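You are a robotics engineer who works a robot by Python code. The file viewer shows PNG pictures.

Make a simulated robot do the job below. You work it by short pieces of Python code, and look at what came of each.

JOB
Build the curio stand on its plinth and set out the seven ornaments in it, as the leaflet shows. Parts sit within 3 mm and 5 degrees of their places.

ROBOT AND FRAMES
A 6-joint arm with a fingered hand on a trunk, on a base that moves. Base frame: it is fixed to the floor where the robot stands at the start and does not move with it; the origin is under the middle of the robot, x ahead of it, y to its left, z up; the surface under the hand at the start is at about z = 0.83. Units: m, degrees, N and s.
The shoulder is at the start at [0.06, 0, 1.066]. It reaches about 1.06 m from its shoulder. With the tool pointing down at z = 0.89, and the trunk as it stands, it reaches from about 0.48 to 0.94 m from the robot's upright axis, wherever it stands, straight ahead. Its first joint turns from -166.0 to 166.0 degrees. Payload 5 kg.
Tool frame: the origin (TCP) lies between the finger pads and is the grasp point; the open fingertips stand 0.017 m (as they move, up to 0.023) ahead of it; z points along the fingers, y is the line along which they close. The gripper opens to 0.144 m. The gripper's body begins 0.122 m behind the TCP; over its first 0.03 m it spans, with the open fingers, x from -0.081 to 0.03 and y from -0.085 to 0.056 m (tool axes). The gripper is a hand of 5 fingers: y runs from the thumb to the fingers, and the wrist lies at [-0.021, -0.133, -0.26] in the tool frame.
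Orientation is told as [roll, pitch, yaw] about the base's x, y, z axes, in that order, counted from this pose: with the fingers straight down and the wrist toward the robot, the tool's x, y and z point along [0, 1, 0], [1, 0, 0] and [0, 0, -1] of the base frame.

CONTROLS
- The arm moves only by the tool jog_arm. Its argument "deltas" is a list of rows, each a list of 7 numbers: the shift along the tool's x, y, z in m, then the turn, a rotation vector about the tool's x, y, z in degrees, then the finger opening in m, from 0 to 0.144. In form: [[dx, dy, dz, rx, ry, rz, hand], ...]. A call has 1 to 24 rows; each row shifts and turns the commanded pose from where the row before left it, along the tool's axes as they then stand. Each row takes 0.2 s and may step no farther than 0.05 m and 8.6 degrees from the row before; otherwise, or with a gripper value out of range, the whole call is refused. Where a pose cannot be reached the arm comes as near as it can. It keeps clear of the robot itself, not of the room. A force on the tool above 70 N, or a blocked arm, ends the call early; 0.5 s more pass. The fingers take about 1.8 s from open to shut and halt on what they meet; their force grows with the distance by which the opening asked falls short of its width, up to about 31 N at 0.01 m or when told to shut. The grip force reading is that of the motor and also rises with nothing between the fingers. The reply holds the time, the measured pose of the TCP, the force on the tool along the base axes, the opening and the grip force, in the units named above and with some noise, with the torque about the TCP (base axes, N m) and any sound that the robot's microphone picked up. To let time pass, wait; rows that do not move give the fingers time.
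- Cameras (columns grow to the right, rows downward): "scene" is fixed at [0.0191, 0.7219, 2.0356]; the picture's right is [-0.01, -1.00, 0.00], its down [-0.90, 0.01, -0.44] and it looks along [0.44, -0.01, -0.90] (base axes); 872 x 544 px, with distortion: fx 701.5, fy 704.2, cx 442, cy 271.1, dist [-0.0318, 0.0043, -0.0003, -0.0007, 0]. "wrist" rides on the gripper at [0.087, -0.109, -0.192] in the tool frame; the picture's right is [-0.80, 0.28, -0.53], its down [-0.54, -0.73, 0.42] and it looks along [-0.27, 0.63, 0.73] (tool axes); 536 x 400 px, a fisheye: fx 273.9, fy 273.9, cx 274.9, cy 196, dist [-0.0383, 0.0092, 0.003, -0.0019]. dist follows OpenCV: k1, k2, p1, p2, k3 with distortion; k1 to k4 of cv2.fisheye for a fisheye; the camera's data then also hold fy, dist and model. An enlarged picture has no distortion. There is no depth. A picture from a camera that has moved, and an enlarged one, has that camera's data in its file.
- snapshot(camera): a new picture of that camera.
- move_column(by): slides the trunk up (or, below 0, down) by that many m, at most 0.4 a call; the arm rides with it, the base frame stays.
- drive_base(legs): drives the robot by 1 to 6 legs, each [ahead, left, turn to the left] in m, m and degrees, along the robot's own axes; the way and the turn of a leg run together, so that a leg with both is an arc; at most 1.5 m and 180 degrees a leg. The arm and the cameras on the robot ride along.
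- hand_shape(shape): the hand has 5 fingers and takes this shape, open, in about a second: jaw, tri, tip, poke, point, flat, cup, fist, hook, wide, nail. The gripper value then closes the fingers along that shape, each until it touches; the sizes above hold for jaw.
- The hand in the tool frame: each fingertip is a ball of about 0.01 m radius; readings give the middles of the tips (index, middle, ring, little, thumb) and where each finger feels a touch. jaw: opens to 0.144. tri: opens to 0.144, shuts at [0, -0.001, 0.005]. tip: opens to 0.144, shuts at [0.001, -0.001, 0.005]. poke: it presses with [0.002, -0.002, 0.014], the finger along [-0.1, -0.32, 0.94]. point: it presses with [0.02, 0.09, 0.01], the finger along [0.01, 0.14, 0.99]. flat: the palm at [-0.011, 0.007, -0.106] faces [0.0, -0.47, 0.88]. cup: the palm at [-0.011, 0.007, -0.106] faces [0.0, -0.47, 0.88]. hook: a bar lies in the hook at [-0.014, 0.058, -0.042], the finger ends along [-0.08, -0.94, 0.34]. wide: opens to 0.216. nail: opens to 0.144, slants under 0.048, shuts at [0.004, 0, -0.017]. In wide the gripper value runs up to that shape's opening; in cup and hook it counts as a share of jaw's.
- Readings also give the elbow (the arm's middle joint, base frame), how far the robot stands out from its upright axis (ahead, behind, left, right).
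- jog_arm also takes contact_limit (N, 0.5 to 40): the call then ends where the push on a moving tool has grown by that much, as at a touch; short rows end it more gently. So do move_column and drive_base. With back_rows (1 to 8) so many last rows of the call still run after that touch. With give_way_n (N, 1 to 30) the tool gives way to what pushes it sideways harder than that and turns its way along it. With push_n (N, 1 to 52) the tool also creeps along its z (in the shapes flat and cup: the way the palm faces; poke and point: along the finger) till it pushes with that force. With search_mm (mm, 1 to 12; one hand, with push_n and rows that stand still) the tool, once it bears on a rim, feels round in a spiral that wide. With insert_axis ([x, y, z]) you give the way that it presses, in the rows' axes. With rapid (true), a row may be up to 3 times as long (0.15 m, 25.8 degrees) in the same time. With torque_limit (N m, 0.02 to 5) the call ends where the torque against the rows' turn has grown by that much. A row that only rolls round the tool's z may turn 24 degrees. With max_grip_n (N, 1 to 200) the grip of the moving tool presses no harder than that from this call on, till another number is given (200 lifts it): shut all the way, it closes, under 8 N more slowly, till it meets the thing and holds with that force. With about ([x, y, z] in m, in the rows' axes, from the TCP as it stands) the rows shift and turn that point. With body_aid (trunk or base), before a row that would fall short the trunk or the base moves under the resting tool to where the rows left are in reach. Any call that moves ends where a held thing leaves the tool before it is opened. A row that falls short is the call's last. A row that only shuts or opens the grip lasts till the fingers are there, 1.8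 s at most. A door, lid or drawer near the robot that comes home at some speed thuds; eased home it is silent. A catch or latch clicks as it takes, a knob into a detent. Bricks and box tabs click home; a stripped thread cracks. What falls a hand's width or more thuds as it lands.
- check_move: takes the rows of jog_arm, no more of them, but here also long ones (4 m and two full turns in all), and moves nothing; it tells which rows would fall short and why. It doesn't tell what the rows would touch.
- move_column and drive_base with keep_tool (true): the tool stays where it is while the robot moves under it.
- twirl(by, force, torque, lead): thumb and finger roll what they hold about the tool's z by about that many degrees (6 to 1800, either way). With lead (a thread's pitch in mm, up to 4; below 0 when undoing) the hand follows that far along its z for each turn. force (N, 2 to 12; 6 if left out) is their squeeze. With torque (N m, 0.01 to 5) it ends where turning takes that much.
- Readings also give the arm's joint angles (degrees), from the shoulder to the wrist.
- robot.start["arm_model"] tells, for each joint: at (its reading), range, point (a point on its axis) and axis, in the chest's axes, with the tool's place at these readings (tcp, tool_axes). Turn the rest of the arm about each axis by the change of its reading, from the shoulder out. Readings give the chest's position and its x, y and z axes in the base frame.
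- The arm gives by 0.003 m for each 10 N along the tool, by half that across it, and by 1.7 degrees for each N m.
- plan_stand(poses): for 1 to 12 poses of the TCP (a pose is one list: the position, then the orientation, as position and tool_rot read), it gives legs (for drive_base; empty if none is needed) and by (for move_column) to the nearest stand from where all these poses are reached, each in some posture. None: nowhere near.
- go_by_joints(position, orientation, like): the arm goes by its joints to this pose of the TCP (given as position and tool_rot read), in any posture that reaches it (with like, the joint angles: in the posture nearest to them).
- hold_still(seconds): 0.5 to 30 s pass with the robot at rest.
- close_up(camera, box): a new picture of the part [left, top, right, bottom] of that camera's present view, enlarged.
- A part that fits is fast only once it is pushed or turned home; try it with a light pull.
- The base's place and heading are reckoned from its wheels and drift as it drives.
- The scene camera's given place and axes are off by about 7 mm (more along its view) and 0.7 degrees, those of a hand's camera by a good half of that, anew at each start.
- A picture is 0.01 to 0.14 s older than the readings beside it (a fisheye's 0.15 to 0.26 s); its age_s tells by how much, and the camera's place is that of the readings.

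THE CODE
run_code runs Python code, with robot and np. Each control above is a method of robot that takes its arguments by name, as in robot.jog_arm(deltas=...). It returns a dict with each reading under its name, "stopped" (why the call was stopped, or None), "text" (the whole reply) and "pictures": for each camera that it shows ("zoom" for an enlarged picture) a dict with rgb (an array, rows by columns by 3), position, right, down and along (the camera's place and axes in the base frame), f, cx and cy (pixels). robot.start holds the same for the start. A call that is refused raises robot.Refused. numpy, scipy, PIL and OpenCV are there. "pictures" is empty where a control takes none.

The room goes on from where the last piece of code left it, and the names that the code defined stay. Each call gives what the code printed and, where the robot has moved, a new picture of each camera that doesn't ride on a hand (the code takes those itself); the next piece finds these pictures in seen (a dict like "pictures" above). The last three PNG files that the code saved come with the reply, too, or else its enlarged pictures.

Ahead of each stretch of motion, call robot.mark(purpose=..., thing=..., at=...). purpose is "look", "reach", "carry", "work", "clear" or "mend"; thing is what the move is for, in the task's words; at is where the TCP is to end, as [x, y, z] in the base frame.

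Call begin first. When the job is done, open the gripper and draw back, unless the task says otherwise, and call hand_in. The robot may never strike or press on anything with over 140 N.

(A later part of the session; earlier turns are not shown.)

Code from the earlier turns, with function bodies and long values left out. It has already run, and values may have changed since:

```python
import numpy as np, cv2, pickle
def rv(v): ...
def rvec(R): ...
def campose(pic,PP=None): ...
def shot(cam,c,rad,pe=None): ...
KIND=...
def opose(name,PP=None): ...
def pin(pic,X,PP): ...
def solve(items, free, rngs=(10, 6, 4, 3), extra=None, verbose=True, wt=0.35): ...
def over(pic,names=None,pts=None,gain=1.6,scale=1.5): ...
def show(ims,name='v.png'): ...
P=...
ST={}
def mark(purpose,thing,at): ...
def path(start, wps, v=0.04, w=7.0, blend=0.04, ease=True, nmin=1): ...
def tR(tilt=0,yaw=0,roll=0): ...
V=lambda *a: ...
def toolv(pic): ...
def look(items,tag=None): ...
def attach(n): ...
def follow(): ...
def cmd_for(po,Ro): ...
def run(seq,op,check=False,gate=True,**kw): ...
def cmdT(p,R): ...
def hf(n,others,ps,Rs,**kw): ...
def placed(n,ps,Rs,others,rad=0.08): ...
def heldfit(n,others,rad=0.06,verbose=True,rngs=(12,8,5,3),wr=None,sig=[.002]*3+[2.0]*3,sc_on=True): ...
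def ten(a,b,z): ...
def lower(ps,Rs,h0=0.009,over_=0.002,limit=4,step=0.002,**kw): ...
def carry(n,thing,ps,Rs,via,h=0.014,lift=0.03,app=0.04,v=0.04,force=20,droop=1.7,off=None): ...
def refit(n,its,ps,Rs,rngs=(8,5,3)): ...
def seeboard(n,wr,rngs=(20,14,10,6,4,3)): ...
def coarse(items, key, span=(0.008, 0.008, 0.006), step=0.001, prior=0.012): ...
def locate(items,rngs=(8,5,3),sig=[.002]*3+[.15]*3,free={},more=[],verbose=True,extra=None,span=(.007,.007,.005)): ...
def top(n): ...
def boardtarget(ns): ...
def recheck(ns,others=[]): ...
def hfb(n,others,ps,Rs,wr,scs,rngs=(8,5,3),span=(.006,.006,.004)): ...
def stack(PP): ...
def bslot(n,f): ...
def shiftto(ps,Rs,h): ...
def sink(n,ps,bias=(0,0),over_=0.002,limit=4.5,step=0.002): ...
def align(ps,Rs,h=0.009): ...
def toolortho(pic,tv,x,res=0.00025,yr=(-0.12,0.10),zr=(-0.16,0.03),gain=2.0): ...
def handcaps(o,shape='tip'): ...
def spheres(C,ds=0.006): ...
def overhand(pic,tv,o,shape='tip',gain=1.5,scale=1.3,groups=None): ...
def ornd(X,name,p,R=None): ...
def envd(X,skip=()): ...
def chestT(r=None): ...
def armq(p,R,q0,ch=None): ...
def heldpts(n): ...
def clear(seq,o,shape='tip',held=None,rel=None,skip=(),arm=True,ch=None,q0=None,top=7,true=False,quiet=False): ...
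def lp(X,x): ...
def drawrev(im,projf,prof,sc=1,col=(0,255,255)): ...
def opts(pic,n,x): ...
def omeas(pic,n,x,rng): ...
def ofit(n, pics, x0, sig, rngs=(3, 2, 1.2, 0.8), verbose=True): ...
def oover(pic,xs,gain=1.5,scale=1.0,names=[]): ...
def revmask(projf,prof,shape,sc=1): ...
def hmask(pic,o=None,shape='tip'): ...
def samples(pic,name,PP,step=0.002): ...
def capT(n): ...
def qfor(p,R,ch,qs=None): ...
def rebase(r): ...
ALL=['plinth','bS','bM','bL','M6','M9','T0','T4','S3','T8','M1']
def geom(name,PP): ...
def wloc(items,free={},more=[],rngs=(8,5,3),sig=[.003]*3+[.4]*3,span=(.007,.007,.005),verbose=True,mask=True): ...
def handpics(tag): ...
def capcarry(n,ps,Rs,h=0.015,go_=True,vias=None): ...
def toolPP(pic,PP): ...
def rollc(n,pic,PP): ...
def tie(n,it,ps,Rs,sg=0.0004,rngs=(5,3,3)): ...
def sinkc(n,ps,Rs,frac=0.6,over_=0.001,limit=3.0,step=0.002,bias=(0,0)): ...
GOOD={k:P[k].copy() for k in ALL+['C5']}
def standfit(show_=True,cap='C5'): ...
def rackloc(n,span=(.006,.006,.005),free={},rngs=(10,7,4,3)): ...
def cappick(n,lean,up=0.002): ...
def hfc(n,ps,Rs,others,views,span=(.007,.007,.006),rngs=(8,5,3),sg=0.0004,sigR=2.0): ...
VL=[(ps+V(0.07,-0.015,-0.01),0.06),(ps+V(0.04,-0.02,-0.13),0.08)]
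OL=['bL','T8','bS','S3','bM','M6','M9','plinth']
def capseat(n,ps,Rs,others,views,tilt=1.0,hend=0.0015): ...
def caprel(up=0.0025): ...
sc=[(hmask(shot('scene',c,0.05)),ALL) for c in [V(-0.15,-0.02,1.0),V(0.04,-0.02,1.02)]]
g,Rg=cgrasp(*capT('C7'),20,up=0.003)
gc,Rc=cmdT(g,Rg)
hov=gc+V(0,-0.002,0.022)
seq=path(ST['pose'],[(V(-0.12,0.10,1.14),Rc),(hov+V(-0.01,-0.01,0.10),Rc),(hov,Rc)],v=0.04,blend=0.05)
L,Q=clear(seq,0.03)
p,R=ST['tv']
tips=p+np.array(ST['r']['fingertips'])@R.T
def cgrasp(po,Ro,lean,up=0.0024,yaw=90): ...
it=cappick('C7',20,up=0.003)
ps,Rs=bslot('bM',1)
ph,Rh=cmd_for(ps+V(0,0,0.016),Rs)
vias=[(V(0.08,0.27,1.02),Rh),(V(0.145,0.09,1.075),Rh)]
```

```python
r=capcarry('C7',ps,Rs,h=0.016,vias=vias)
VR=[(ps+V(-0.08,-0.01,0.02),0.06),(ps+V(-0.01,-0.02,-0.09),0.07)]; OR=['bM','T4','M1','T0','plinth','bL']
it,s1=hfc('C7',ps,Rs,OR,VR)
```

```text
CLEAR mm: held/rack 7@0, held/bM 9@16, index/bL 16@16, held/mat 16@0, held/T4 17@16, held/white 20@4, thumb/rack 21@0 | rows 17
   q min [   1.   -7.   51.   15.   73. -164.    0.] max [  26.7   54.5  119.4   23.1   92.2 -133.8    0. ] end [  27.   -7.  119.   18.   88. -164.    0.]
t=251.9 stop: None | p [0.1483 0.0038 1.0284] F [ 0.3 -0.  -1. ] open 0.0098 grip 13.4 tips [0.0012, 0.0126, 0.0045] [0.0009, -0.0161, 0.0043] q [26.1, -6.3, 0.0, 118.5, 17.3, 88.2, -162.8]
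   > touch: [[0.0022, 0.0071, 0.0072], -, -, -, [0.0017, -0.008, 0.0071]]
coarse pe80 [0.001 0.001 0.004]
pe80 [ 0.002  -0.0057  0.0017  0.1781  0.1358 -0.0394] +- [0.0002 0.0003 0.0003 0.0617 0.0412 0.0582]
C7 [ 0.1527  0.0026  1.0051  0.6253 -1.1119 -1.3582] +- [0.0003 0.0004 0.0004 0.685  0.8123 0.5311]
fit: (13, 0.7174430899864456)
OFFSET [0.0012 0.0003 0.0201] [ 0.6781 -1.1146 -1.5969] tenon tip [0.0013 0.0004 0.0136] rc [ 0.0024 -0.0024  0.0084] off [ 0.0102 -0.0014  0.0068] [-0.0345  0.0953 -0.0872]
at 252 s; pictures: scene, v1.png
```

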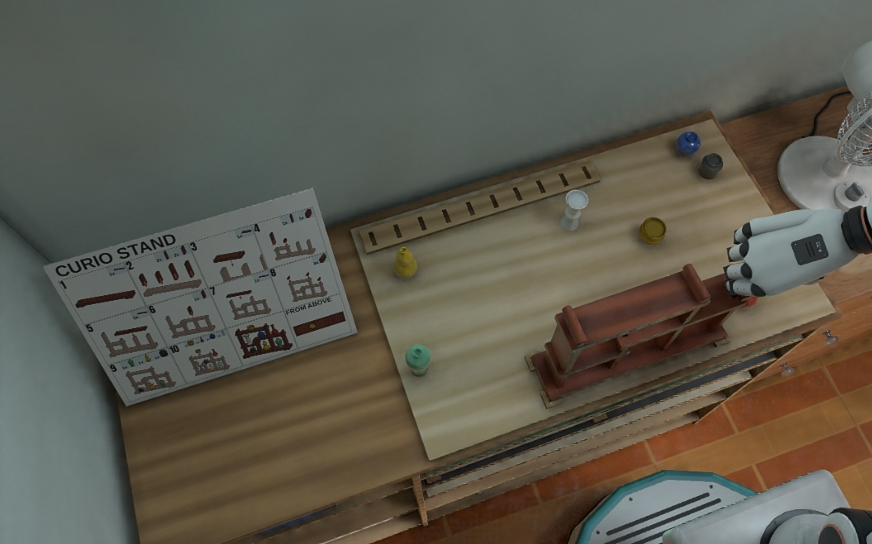

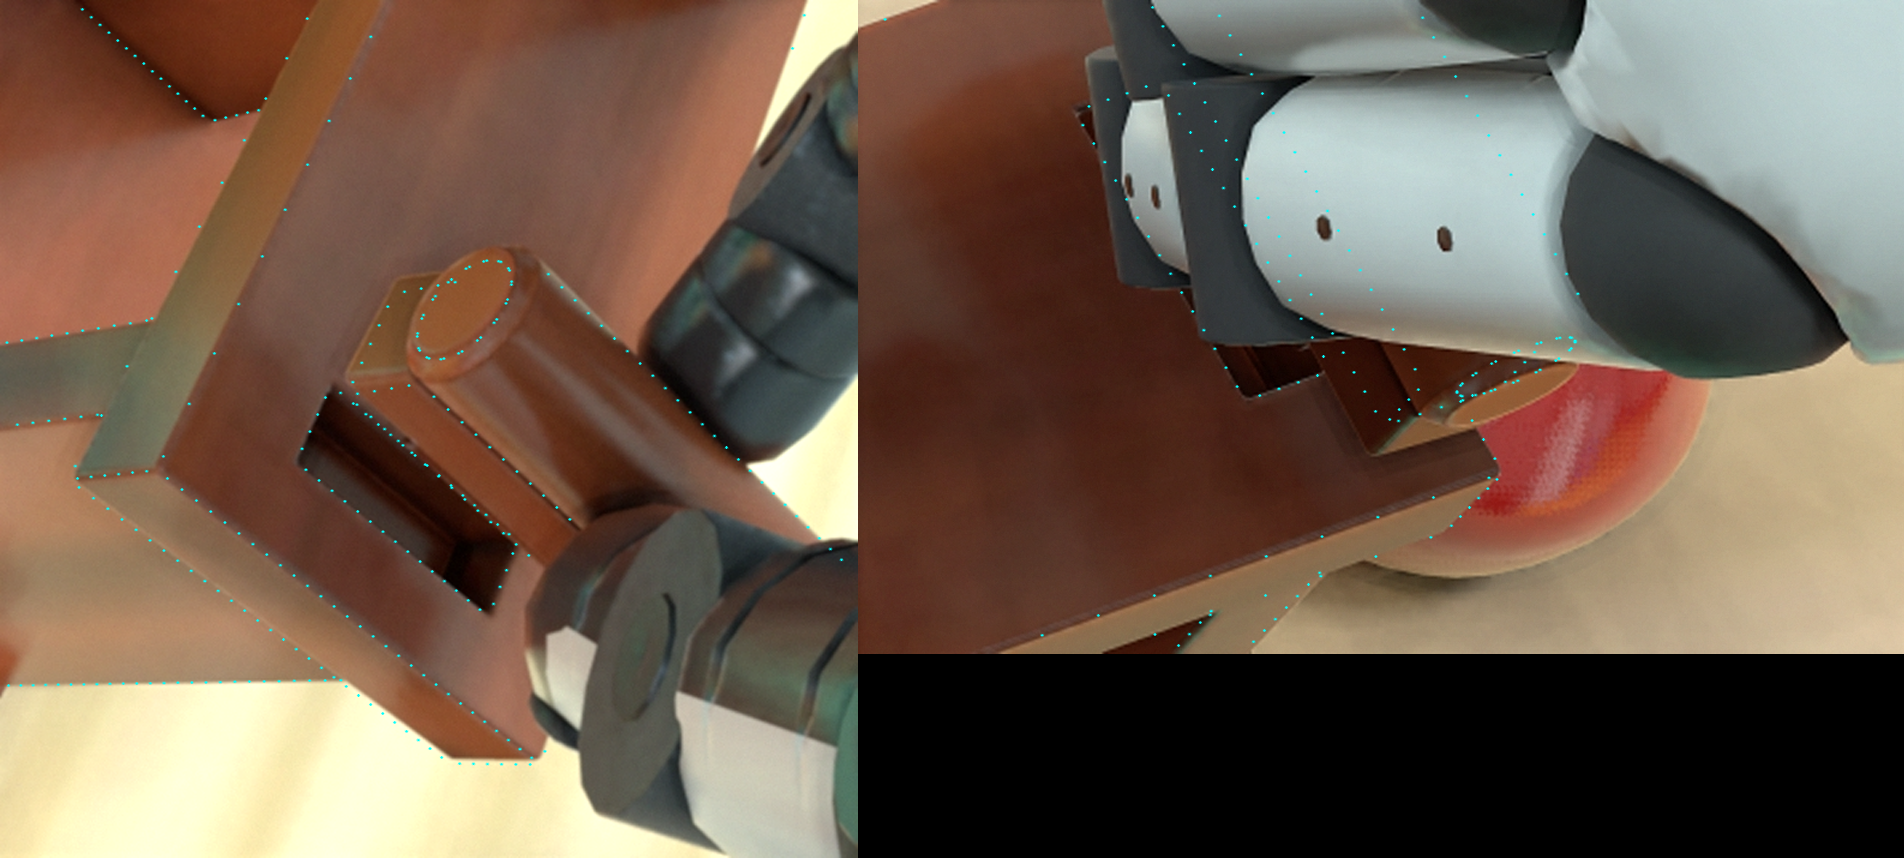

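```python
n='C7'; pic=it[0][0]; k=pic['pe']; print(P[n])
s1=shot('scene',P[n][:3]+V(0,-0.025,0.003),0.018)
z=s1['rgb']; show([over(s1,gain=2.2,scale=1.6)],'v1.png'); print(z.shape)
w1=shot('wrist',P[n][:3]+V(0,-0.0,0.008),0.038,k); show([over(w1,[],gain=1.6,scale=2.2)],'v2.png')
```

```text
[ 0.1527  0.0026  1.0051  0.6253 -1.1119 -1.3582]
(545, 872, 3)
at 252 s; pictures: v1.png, v2.png
```

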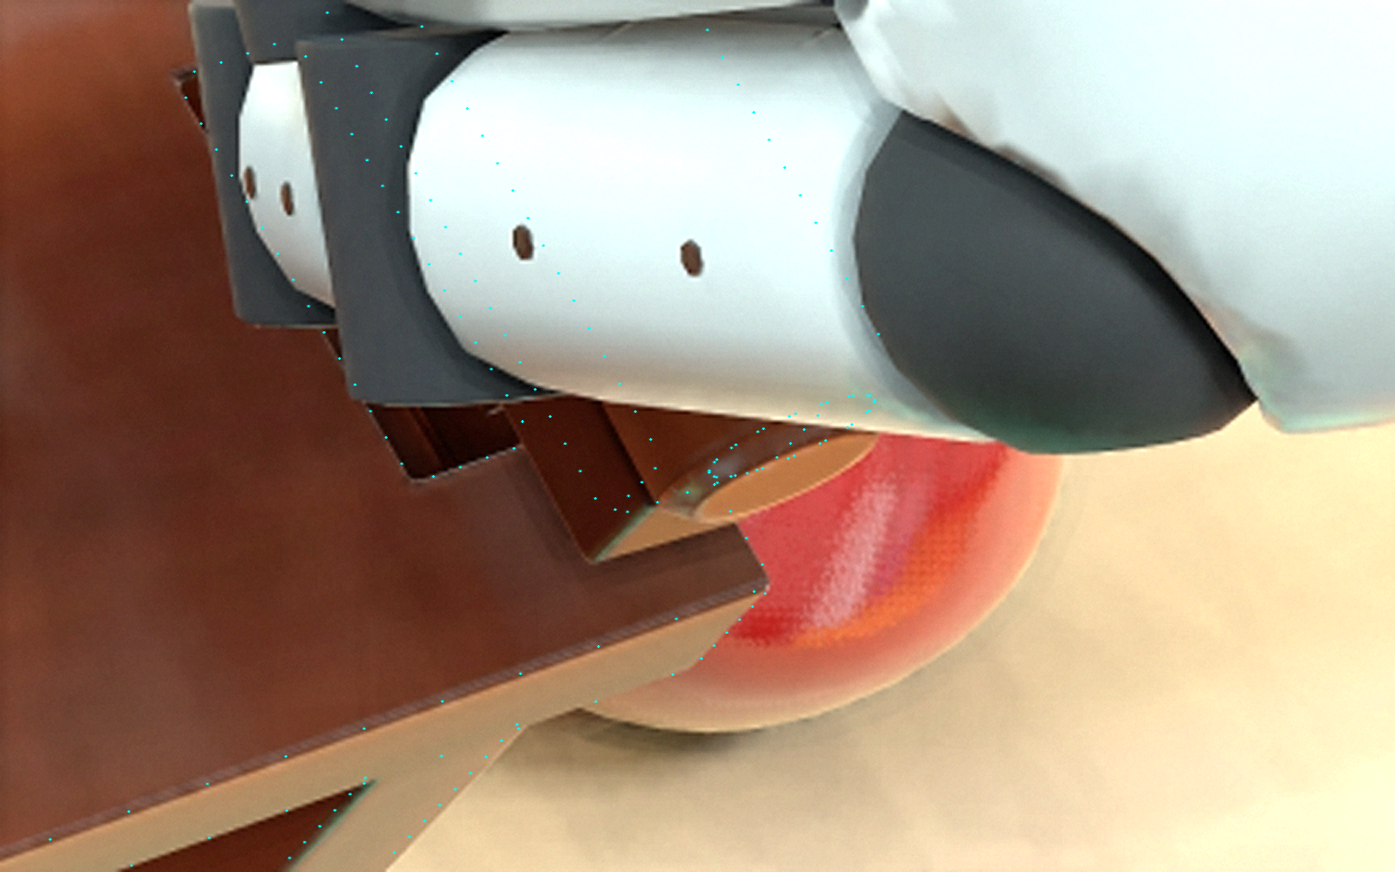

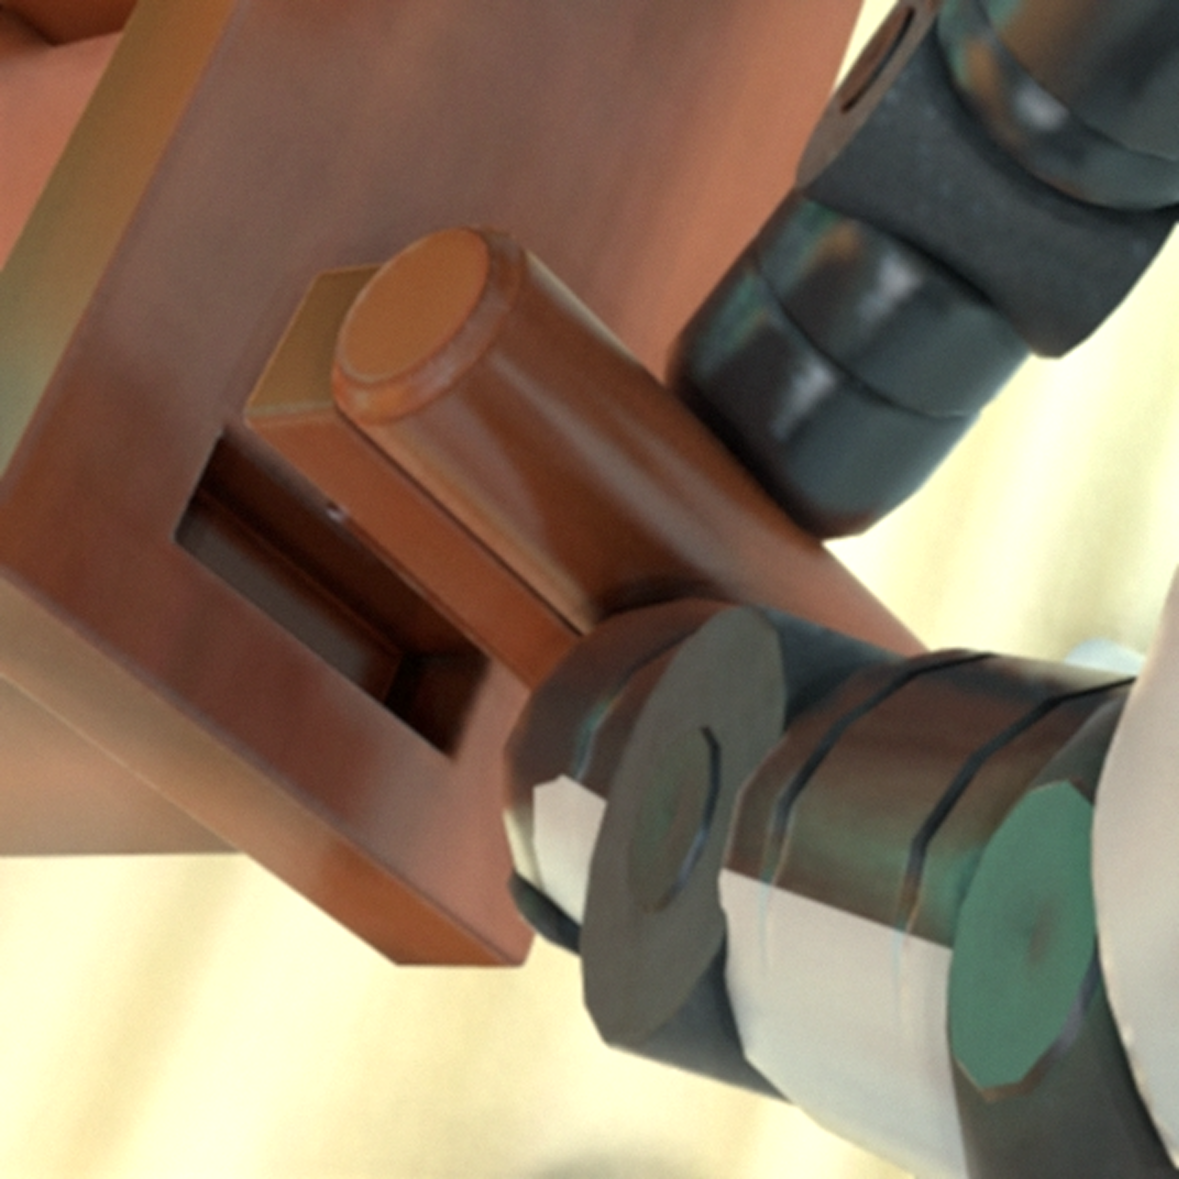

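```python
def cpt(n,x,PP): po,Ro=opose(n,PP); return po+Ro@np.array(x)
sp=[(V(-0.0058,-0.02765,0),V(597,561)/1.6-0.19),(V(0,-0.03,0.0146),V(790,472)/1.6-0.19)]
wp=[(V(0.0058,-0.02765,0),V(245,421)/2.2-0.27),(V(-0.0058,-0.02765,0),V(318,270)/2.2-0.27),(V(0,-0.03,0.0146),V(415,305)/2.2-0.27)]
def ex(PP):
    return np.r_[np.concatenate([(pin(s1,cpt(n,x,PP)[None],PP)[0][0]-u)/3 for x,u in sp]),np.concatenate([(pin(w1,cpt(n,x,PP)[None],PP)[0][0]-u)/2 for x,u in wp])]
print(ex(P)); keep={x:P[x].copy() for x in (n,k)}
solve(it,{k:(None,[.002]*3+[.3]*3),n:(None,[.003]*3+[4]*3)},rngs=(8,6,4,3),extra=ex); print(ex(P))
po,Ro=opose(n); print('OFFSET',(po-ps)@Rs,rvec(Rs.T@Ro),'rc',rollc(n,pic,P),ST['rc'])
show([over(s1,gain=2.2,scale=1.1),over(w1,gain=1.6,scale=1.7)],'v1.png'); show([over(a,gain=1.5,scale=1.6) for a,_ in it[1:]],'v2.png')
```

```text
[ 1.8197 -8.9746  0.1431 -7.6502  0.0902  4.8775 -1.003   5.7853 -0.0237  2.9632]
pe80 [ 0.0012 -0.0074  0.0008  0.4146  0.1379 -0.2916] +- [0.0002 0.0003 0.0003 0.0622 0.0409 0.0575]
C7 [ 0.1514  0.001   1.0045 -0.1465  1.3598 -1.7126] +- [0.0003 0.0002 0.0004 0.7013 0.6779 0.5056]
fit: (13, 0.8299111464610164)
[ 0.3273 -3.0258 -0.0983 -2.4018 -1.4299 -1.0847 -1.2863 -0.0899 -1.1262 -0.807 ]
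OFFSET [-0.0001 -0.0013  0.0194] [-0.0885  1.3589 -1.9501] rc [ 0.0034 -0.0019  0.0086] [ 0.0021 -0.0025  0.0084]
at 252 s; pictures: v1.png, v2.png
```

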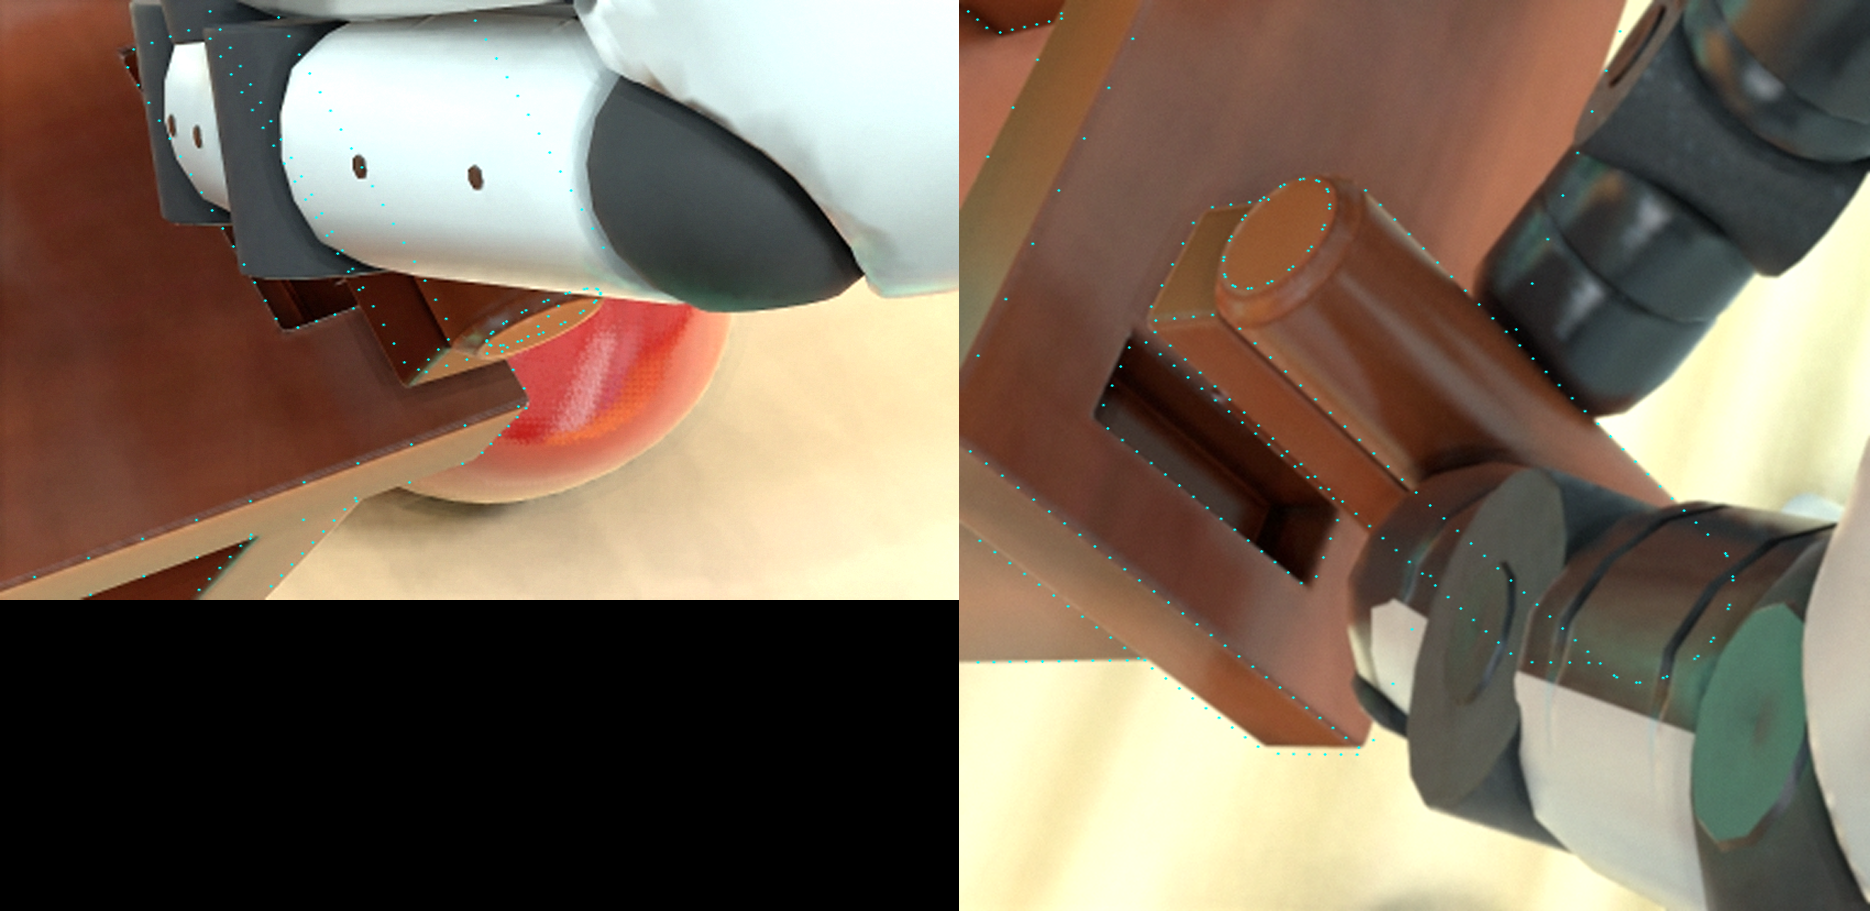

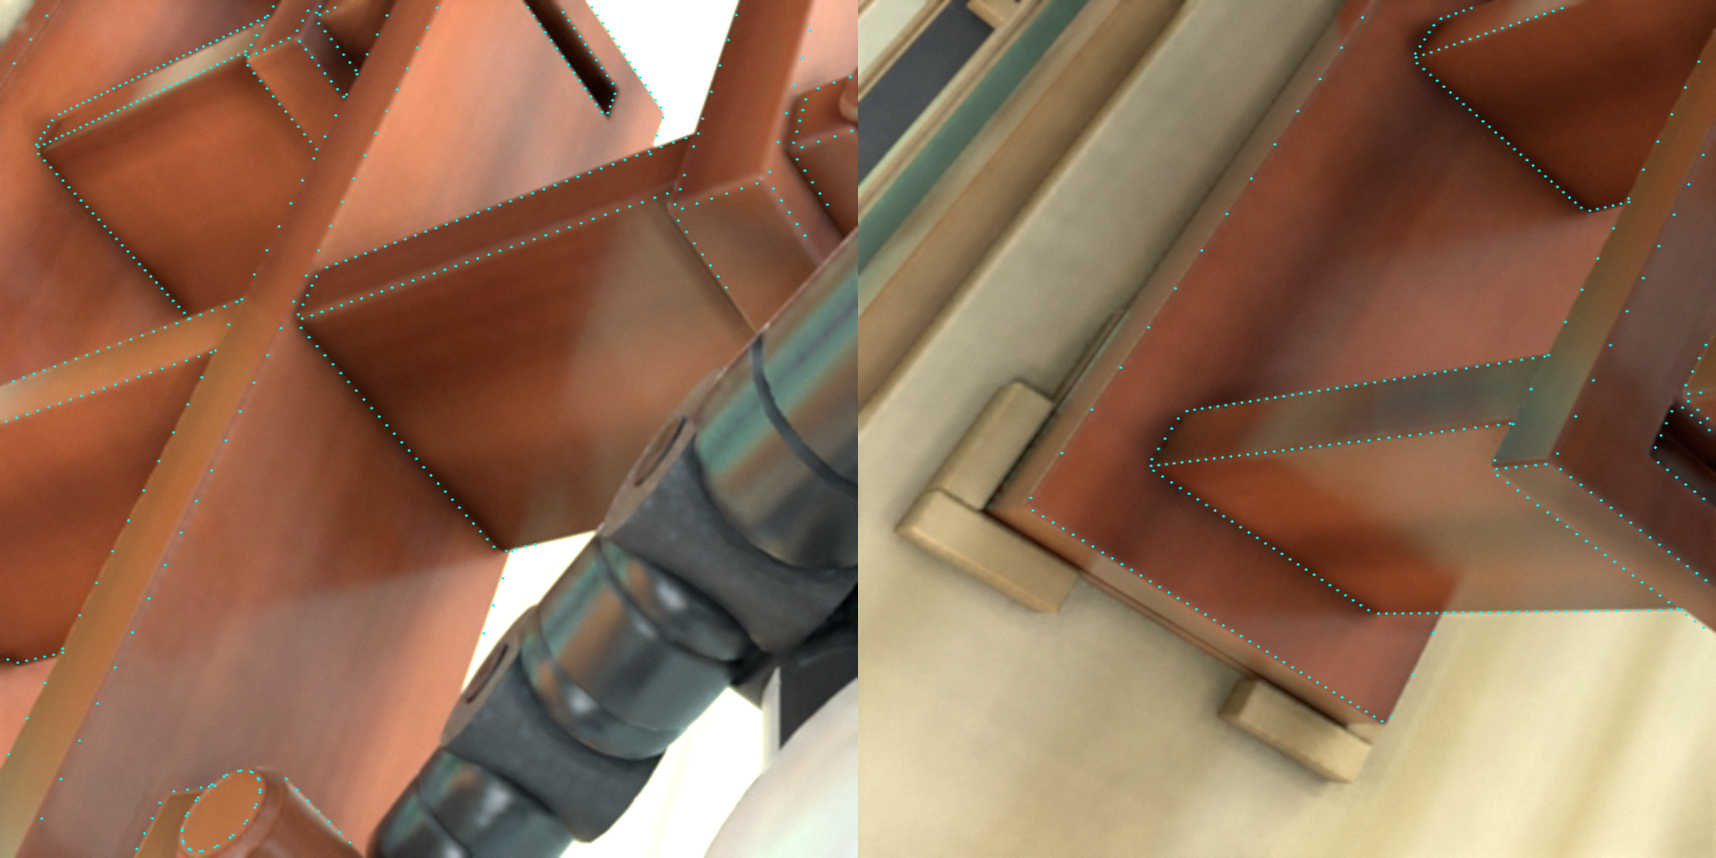

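```python
import time
_look0=globals().get('_look0') or look
def look(items,tag=None):
    time.sleep(0.45); robot.snapshot(camera='wrist'); return _look0(items,tag)
for x in keep: P[x]=keep[x]
it,s1=hfc('C7',ps,Rs,OR,VR,span=(.004,.004,.004))
```

```text
coarse pe81 [0. 0. 0.]
pe81 [ 0.0019 -0.0061  0.0019  0.2132  0.1126 -0.0856] +- [0.0002 0.0003 0.0003 0.0595 0.0397 0.0577]
C7 [ 0.153   0.0022  1.0054  0.3587 -1.9116 -1.9485] +- [0.0003 0.0005 0.0004 0.7347 0.8551 0.5898]
fit: (13, 0.5993103719389141)
OFFSET [ 0.0015 -0.0001  0.0204] [ 0.4099 -1.9134 -2.1876] tenon tip [ 0.0017 -0.      0.0139] rc [ 0.0025 -0.0024  0.0084] off [ 0.0103 -0.0016  0.007 ] [ 0.0006  0.0721 -0.1335]
at 252 s; pictures: v1.png
```

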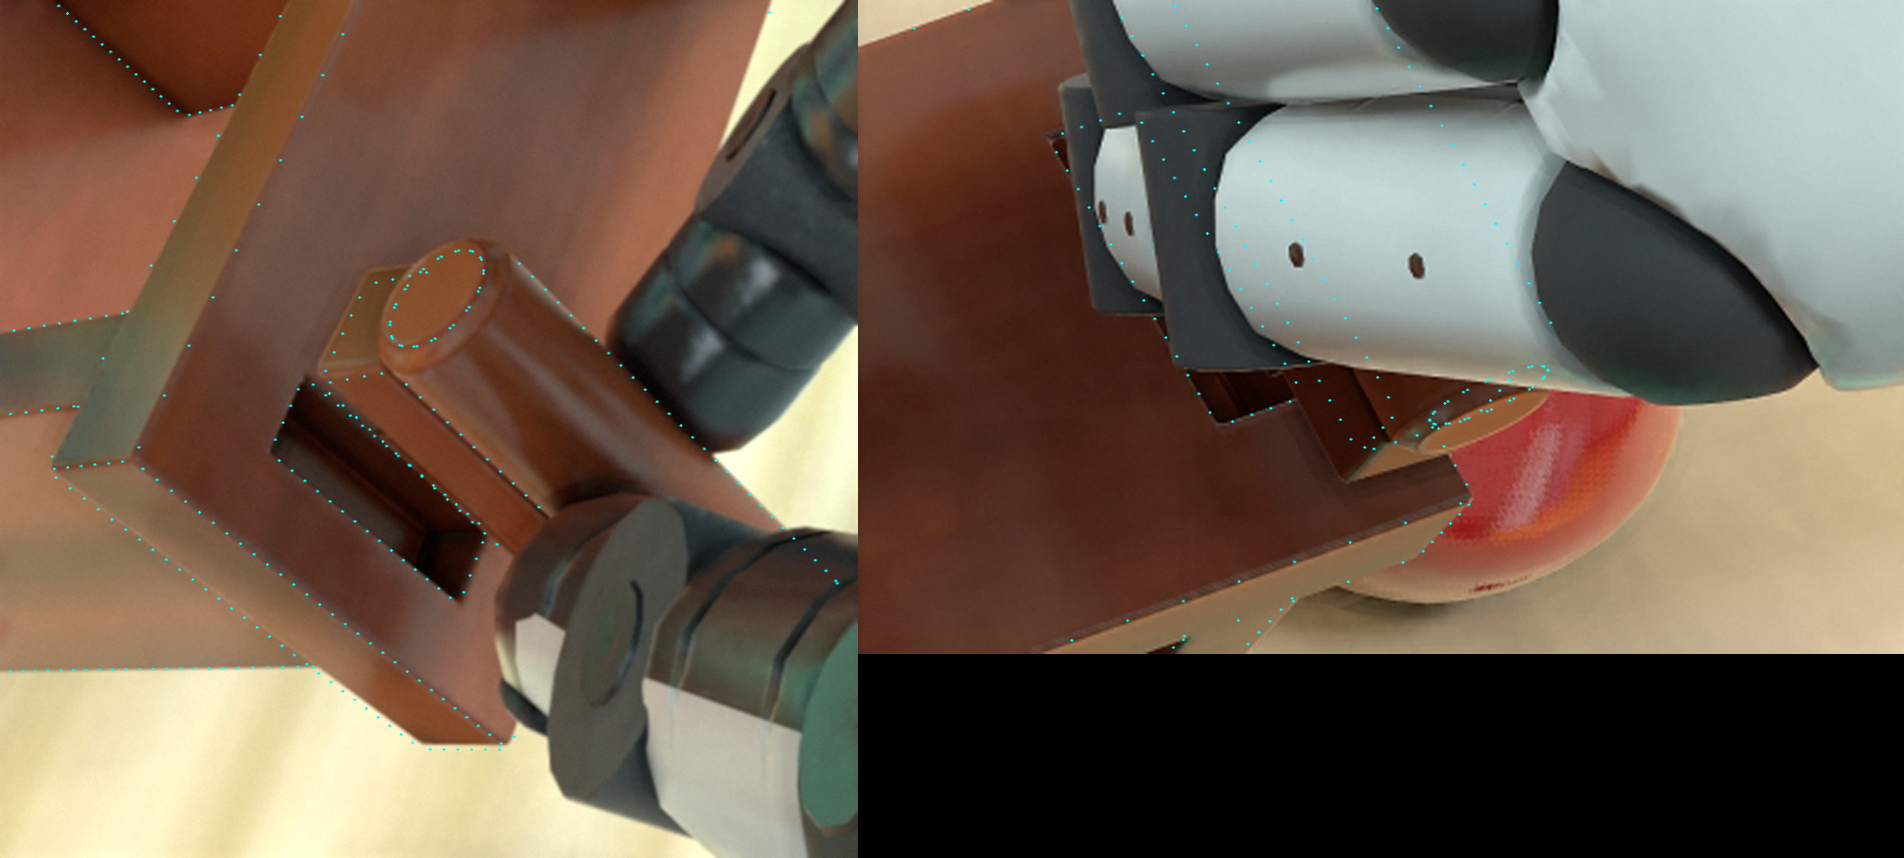

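```python
look=_look0
pic=it[0][0]; k=pic['pe']
w2=shot('wrist',V(0.1527,0.0026,1.0051)+V(0,0,0.008),0.038,k); s2=shot('scene',V(0.1527,0.0026,1.0051)+V(0,-0.025,0.003),0.018)
print(w1['position'],w2['position'],pic['position'],w1['cx'],w2['cx'],w1['f'],w2['f'])
w1b=dict(w2); w1b['rgb']=w1['rgb']; 
print(np.abs(w1['rgb'].astype(float)-w2['rgb']).mean() if w1['rgb'].shape==w2['rgb'].shape else (w1['rgb'].shape,w2['rgb'].shape))
def grid(im,st=50):
    im=im.copy()
    for x in range(0,im.shape[1],st): cv2.line(im,(x,0),(x,8),(255,255,0),1); cv2.putText(im,str(x),(x+2,20),0,0.35,(255,255,0),1)
    for y in range(0,im.shape[0],st): cv2.line(im,(0,y),(8,y),(255,255,0),1); cv2.putText(im,str(y),(10,y+4),0,0.35,(255,255,0),1)
    return im
show([grid(over(w2,[],gain=1.6,scale=2.0))],'v1.png'); show([grid(over(s2,[],gain=2.2,scale=1.5))],'v2.png')
```

```text
[0.3868 0.0945 1.1794] [0.3868 0.0945 1.1794] [0.3868 0.0945 1.1794] 377.6 377.6 1591.5 1591.5
13.251328478874285
at 252 s; pictures: v1.png, v2.png
```

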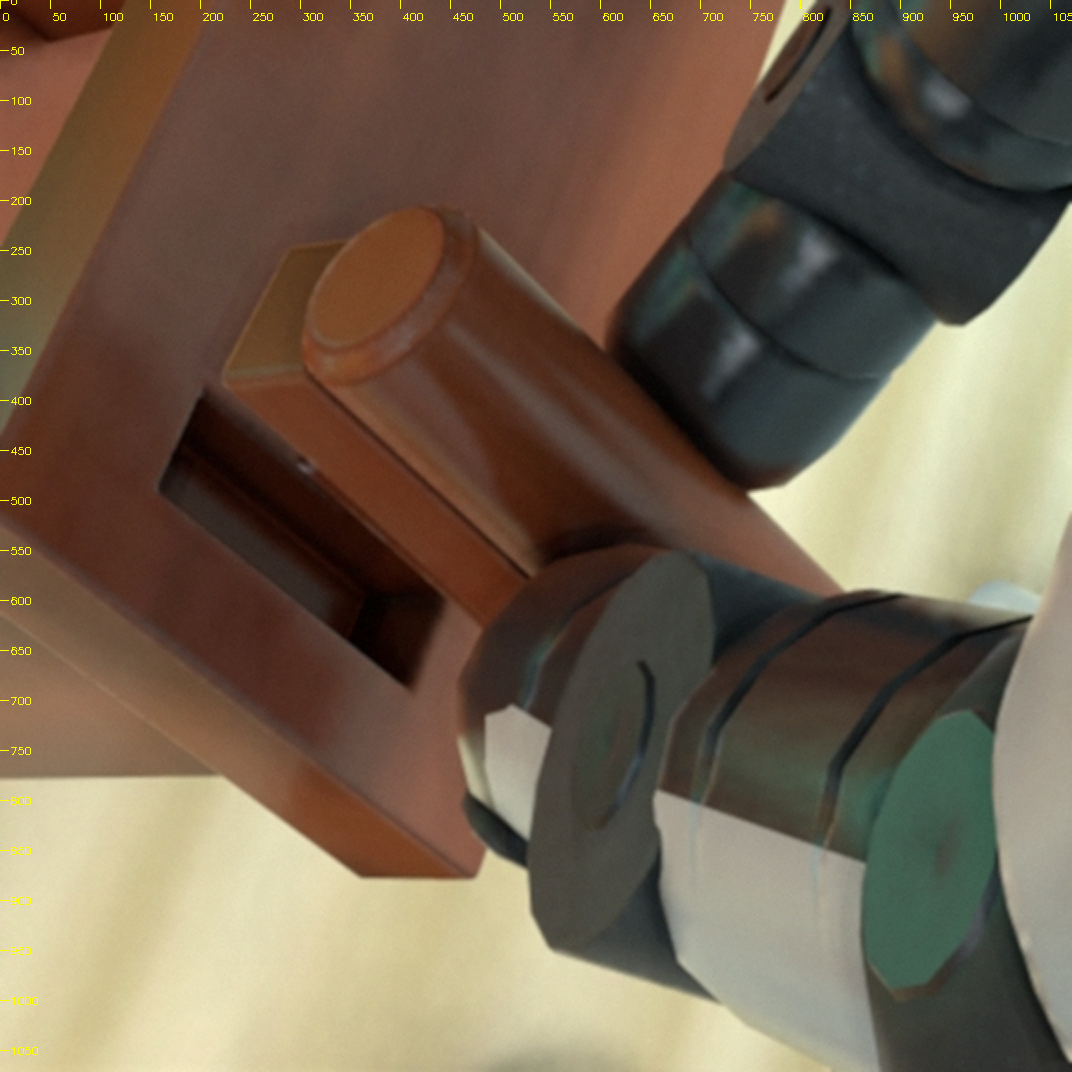

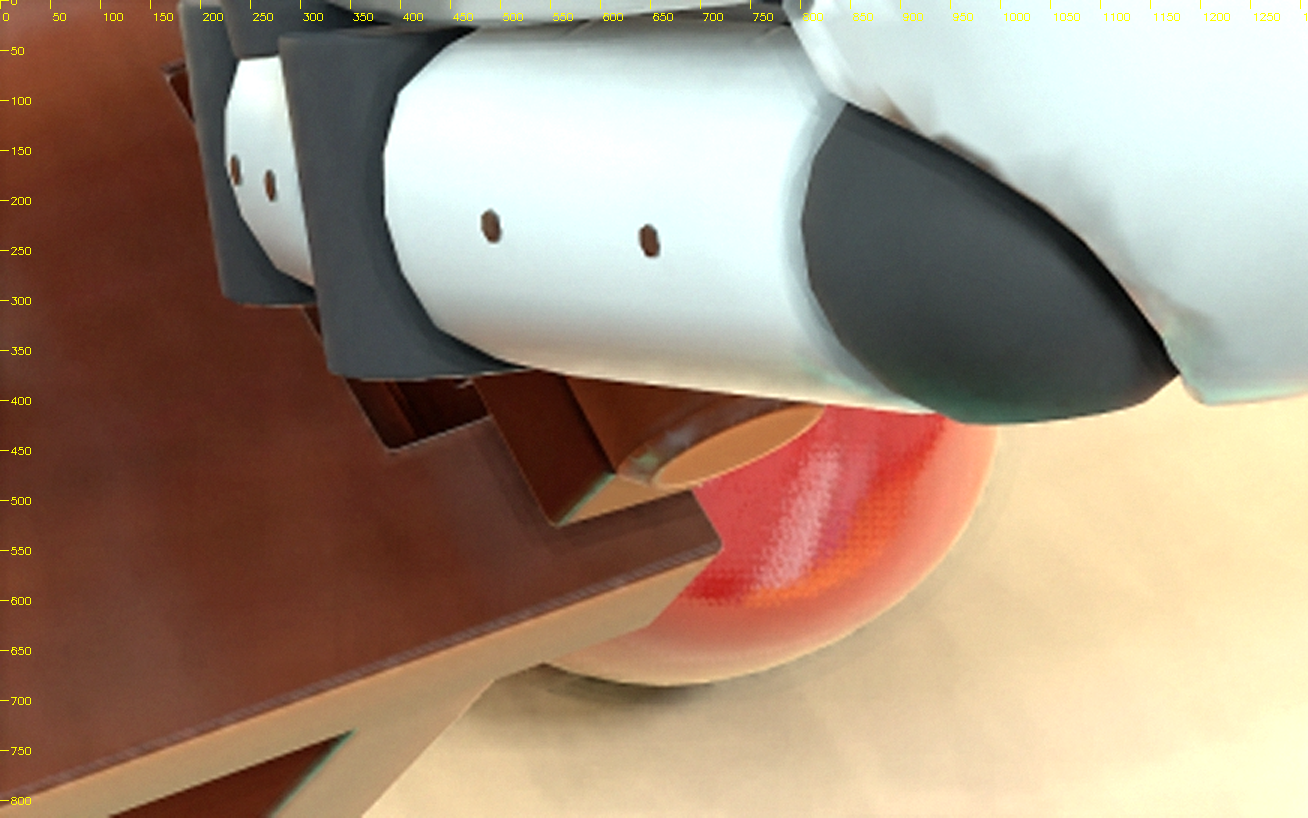

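```python
def pw(x,y): return V(x,y)/2-0.25
def psn(x,y): return V(x,y)/1.5-0.17
def lres(pic_,a,b,u,PP):
    A=pin(pic_,np.array([a,b]),PP)[0]; t=A[1]-A[0]; t/=np.linalg.norm(t); return (u-A[0])@V(-t[1],t[0])
def silres(pic_,u,PP):
    pc,Rc=campose(pic_,PP); d=Rc@V((u[0]-pic_['cx'])/pic_['f'],(u[1]-pic_['cy'])/pic_['f'],1); po,Ro=opose(n,PP); c=po+Ro@V(0,0,0.0146); nn=np.cross(d,Ro[:,1]); nn/=np.linalg.norm(nn); return (abs((c-pc)@nn)-0.0075)*7000
def ex(PP):
    C=lambda *x: cpt(n,x,PP); B=lambda *x: cpt('bM',x,PP); e=[]
    for X,u in [(C(.0058,-.02765,0),pw(222,383)),(C(-.0058,-.02765,0),pw(289,245)),(C(0,-.03,.0146),pw(377,277)),(B(.1146,.03,0),pw(476,877)),(B(.1146,.03,-.0138),pw(360,876)),(B(.105,-.0156,0),pw(158,491)),(B(.105,.0156,0),pw(413,691))]: e+=list((pin(w2,X[None],PP)[0][0]-u)/1.2)
    for X,u in [(C(-.0058,-.02765,0),psn(557,525)),(C(0,-.03,.0146),psn(739,446)),(B(.1146,-.03,0),psn(722,546)),(B(.096,-.0156,0),psn(388,450)),(B(.096,.0156,0),psn(163,69))]: e+=list((pin(s2,X[None],PP)[0][0]-u)/2.5)
    e+=[lres(w2,C(.0058,-.02765,0),C(.0058,.02765,0),pw(482,627),PP)/1.2,lres(s2,C(-.0058,-.02765,0),C(-.0058,.02765,0),psn(474,379),PP)/2,silres(w2,pw(842,594),PP)/1.2,silres(w2,pw(480,226),PP)/1.2]
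    return np.array(e)
bM0=P['bM'].copy(); print(np.round(ex(P),1))
solve([(p_,[x for x in ns if x!=n]) for p_,ns in it],{k:(None,[.002]*3+[.3]*3),n:(None,[.003]*3+[4]*3),'bM':(None,[.0005,.0005,.0007,.1,.1,.1])},rngs=(5,4,3),extra=ex,wt=0.2); print(np.round(ex(P),1))
ps2,Rs2=bslot('bM',1); po,Ro=opose(n); print('OFFSET',(po-ps2)@Rs2,rvec(Rs2.T@Ro),'rc',rollc(n,pic,P),ST['rc'],P['bM']-bM0)
show([over(s2,gain=2.2,scale=1.1),over(w2,gain=1.6,scale=1.7)],'v1.png')
```

```text
[  0.5   6.5  -1.8   8.9   0.9   2.9   0.3   3.7  -0.4   3.7  -0.4  -0.6  -1.7   0.3   4.2 -10.    1.2  -9.5   1.3   0.3  -0.    0.4   0.4   0.9  -1.5 -11.7
  -0.9   0.8]
pe81 [ 0.0008 -0.0102  0.0015  0.7775 -0.0071 -0.5039] +- [0.0005 0.0005 0.0005 0.0973 0.0886 0.0981]
C7 [ 0.1511  0.0008  1.004  -0.5353  0.8518 -1.8931] +- [0.0002 0.0002 0.0003 0.5666 0.6082 0.4119]
bM [ 0.0507  0.0015  0.985  -0.0559  0.0637  0.281 ] +- [0.0001 0.0002 0.0002 0.0945 0.0865 0.0811]
fit: (12, 0.911936911253826)
[-1.3 -1.8 -1.8  0.6 -0.6 -0.6  0.8  2.1  0.1  1.6  1.9  0.3 -0.8 -0.4 -0.1 -2.1 -1.4 -2.8  0.5  1.6 -0.8  1.7 -0.5  2.2  2.1 -1.8  0.7 -0.1]
OFFSET [-0.0001 -0.0013  0.0192] [-0.4763  0.7903 -2.174 ] rc [ 0.0028 -0.0009  0.0106] [ 0.0021 -0.0025  0.0084] [-0.0003 -0.0003 -0.0001 -0.0008  0.0617  0.0428]
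at 252 s; pictures: v1.png
```

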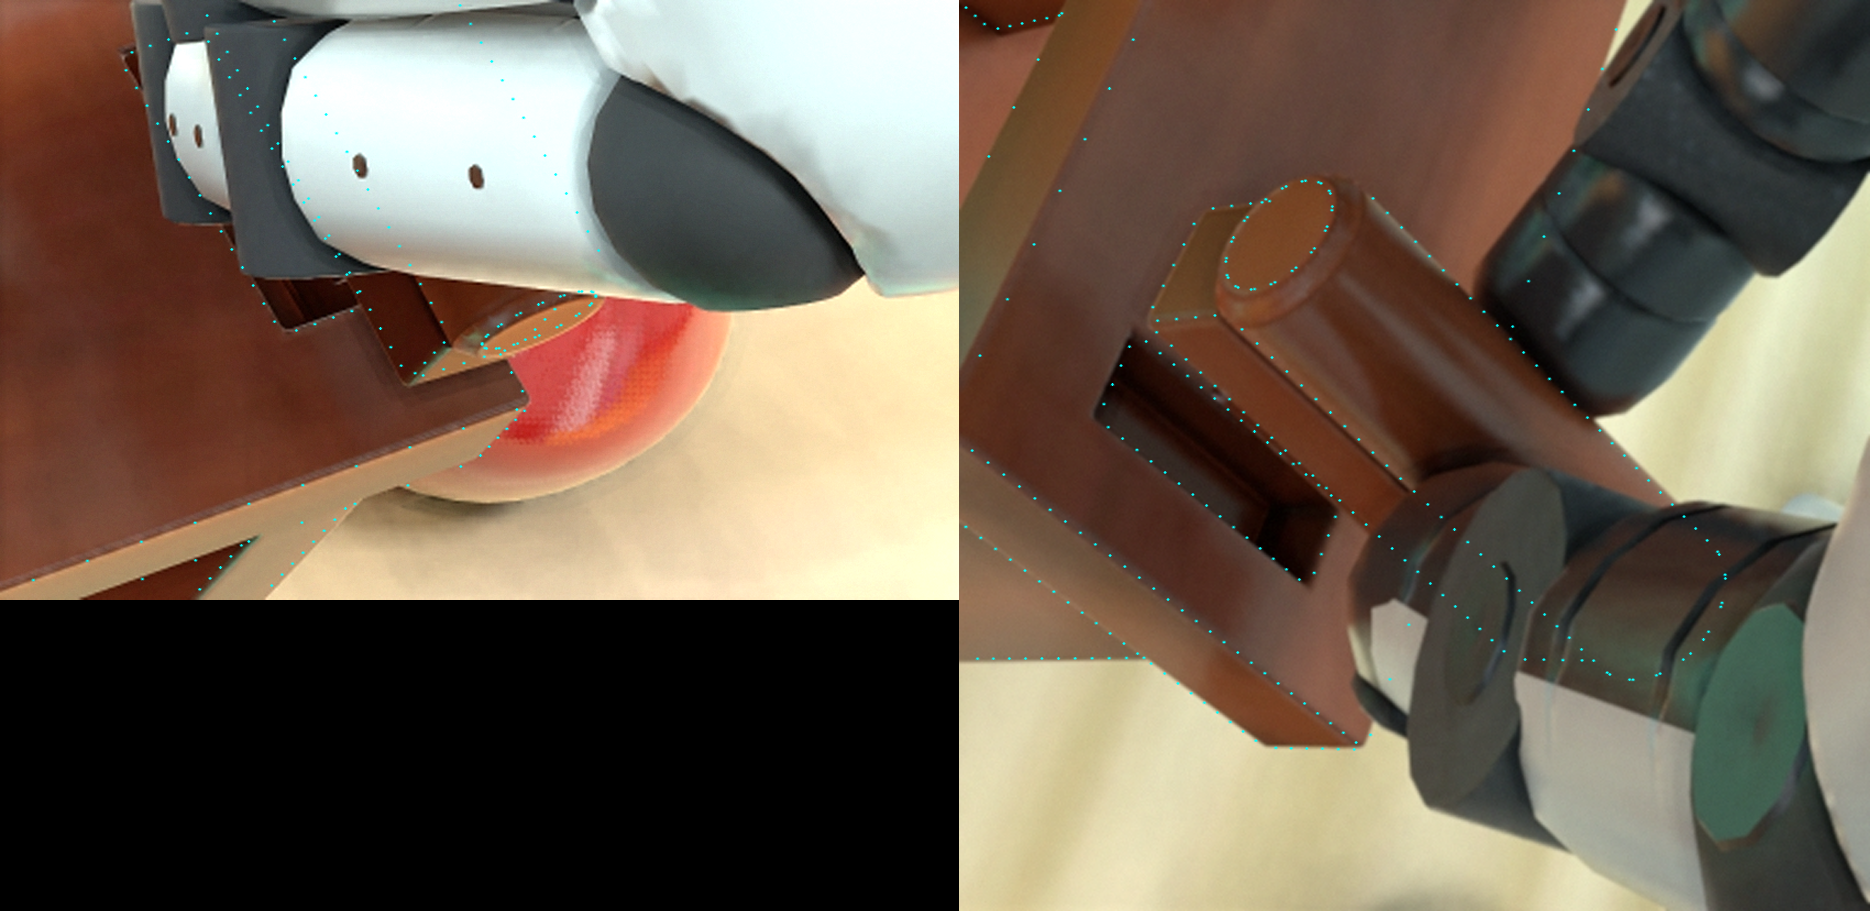

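```python
_samples1=globals().get('_samples1') or samples
def samples(pic,name,PP,step=0.002):
    ids,ss,uv,t=_samples1(pic,name,PP,step if 'near' not in pic or KIND[name]!='C' else 0.0012)
    if 'near' in pic and KIND[name]=='C' and len(ids):
        E,_=geom(name,PP); X=E[ids,0]+(E[ids,1]-E[ids,0])*ss[:,None]; ok=(X[:,1]<pic['near'])&~((X[:,2]>0.013)&(X[:,1]>-0.029)); ids,ss,uv,t=ids[ok],ss[ok],uv[ok],t[ok]
    return ids,ss,uv,t
p,R=toolv(pic); ST['off']=p-ST['pose'][0]; ST['offR']=rvec(R@ST['pose'][1].T); attach(n)
ps,Rs=bslot('bM',1)
r=align(ps+V(-0.0002,-0.0002,0),Rs,0.0085)
def hfc2(n,ps,Rs,others,views,span=(.003,.003,.003),rngs=(8,5,3)):
    follow(); po,Ro=opose(n)
    k,it=look([(po+V(0,-0.006,0.004),0.038,[n]+others)]+[(c,rad,others) for c,rad in views])
    s1=shot('scene',po+V(0,-0.025,0.003),0.02); s1['near']=-0.02
    m0=P[k].copy(); c0_=P[n].copy()
    for p,_ in it: hmask(p)
    b=coarse([(p,[x for x in ns if x!=n]) for p,ns in it],k,span); P[n]=P[n].copy(); P[n][:3]+=b
    pic=it[0][0]
    solve(it+[(s1,[n])],{k:(m0,[.003]*3+[.4]*3),n:(c0_,[.003]*3+[2]*3)},rngs=rngs)
    p,R=toolv(pic); ST['off']=p-ST['pose'][0]; ST['offR']=rvec(R@ST['pose'][1].T); ST['tv']=(p,R); attach(n)
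    po,Ro=opose(n); print('OFFSET',(po-ps)@Rs,rvec(Rs.T@Ro),'tenon tip',(po+Ro@V(0,0,-0.0065)-ps)@Rs,'rc',rollc(n,pic,P),'off',ST['off'],ST['offR'])
    show([over(it[0][0],gain=1.7,scale=1.6),over(s1,gain=2.1,scale=1.2)],'v1.png'); return it,s1
it,s1=hfc2('C7',ps,Rs,OR,VR,rngs=(12,8,5,3))
```

```text
t=252.8 stop: None | p [0.146  0.0052 1.0158] F [-0.1  0.3 -0.5] open 0.0098 grip 13.0 tips [0.0012, 0.0126, 0.0045] [0.0009, -0.0161, 0.0043] q [25.6, -5.0, 0.0, 118.7, 17.0, 87.7, -165.0]
   > touch: [[0.0022, 0.0065, 0.0068], -, -, -, [0.0025, -0.0079, 0.0069]]
coarse pe82 [ 0.     0.    -0.003]
pe82 [ 0.0011 -0.0077 -0.004   0.3787  0.8283 -0.3208] +- [0.0002 0.0003 0.0003 0.0588 0.0428 0.0549]
C7 [ 0.1518  0.0023  0.9891  0.0311  1.3464 -0.2552] +- [0.0002 0.0001 0.0002 0.4161 0.6618 0.4191]
fit: (14, 0.7108979377007625)
OFFSET [0.0006 0.0003 0.0042] [ 0.0905  1.2827 -0.5355] tenon tip [ 0.0005  0.0003 -0.0023] rc [ 0.0032 -0.0024  0.0079] off [ 0.0104 -0.0015  0.0012] [-0.1404  0.7605 -0.38  ]
at 253 s; pictures: scene, v1.png
```

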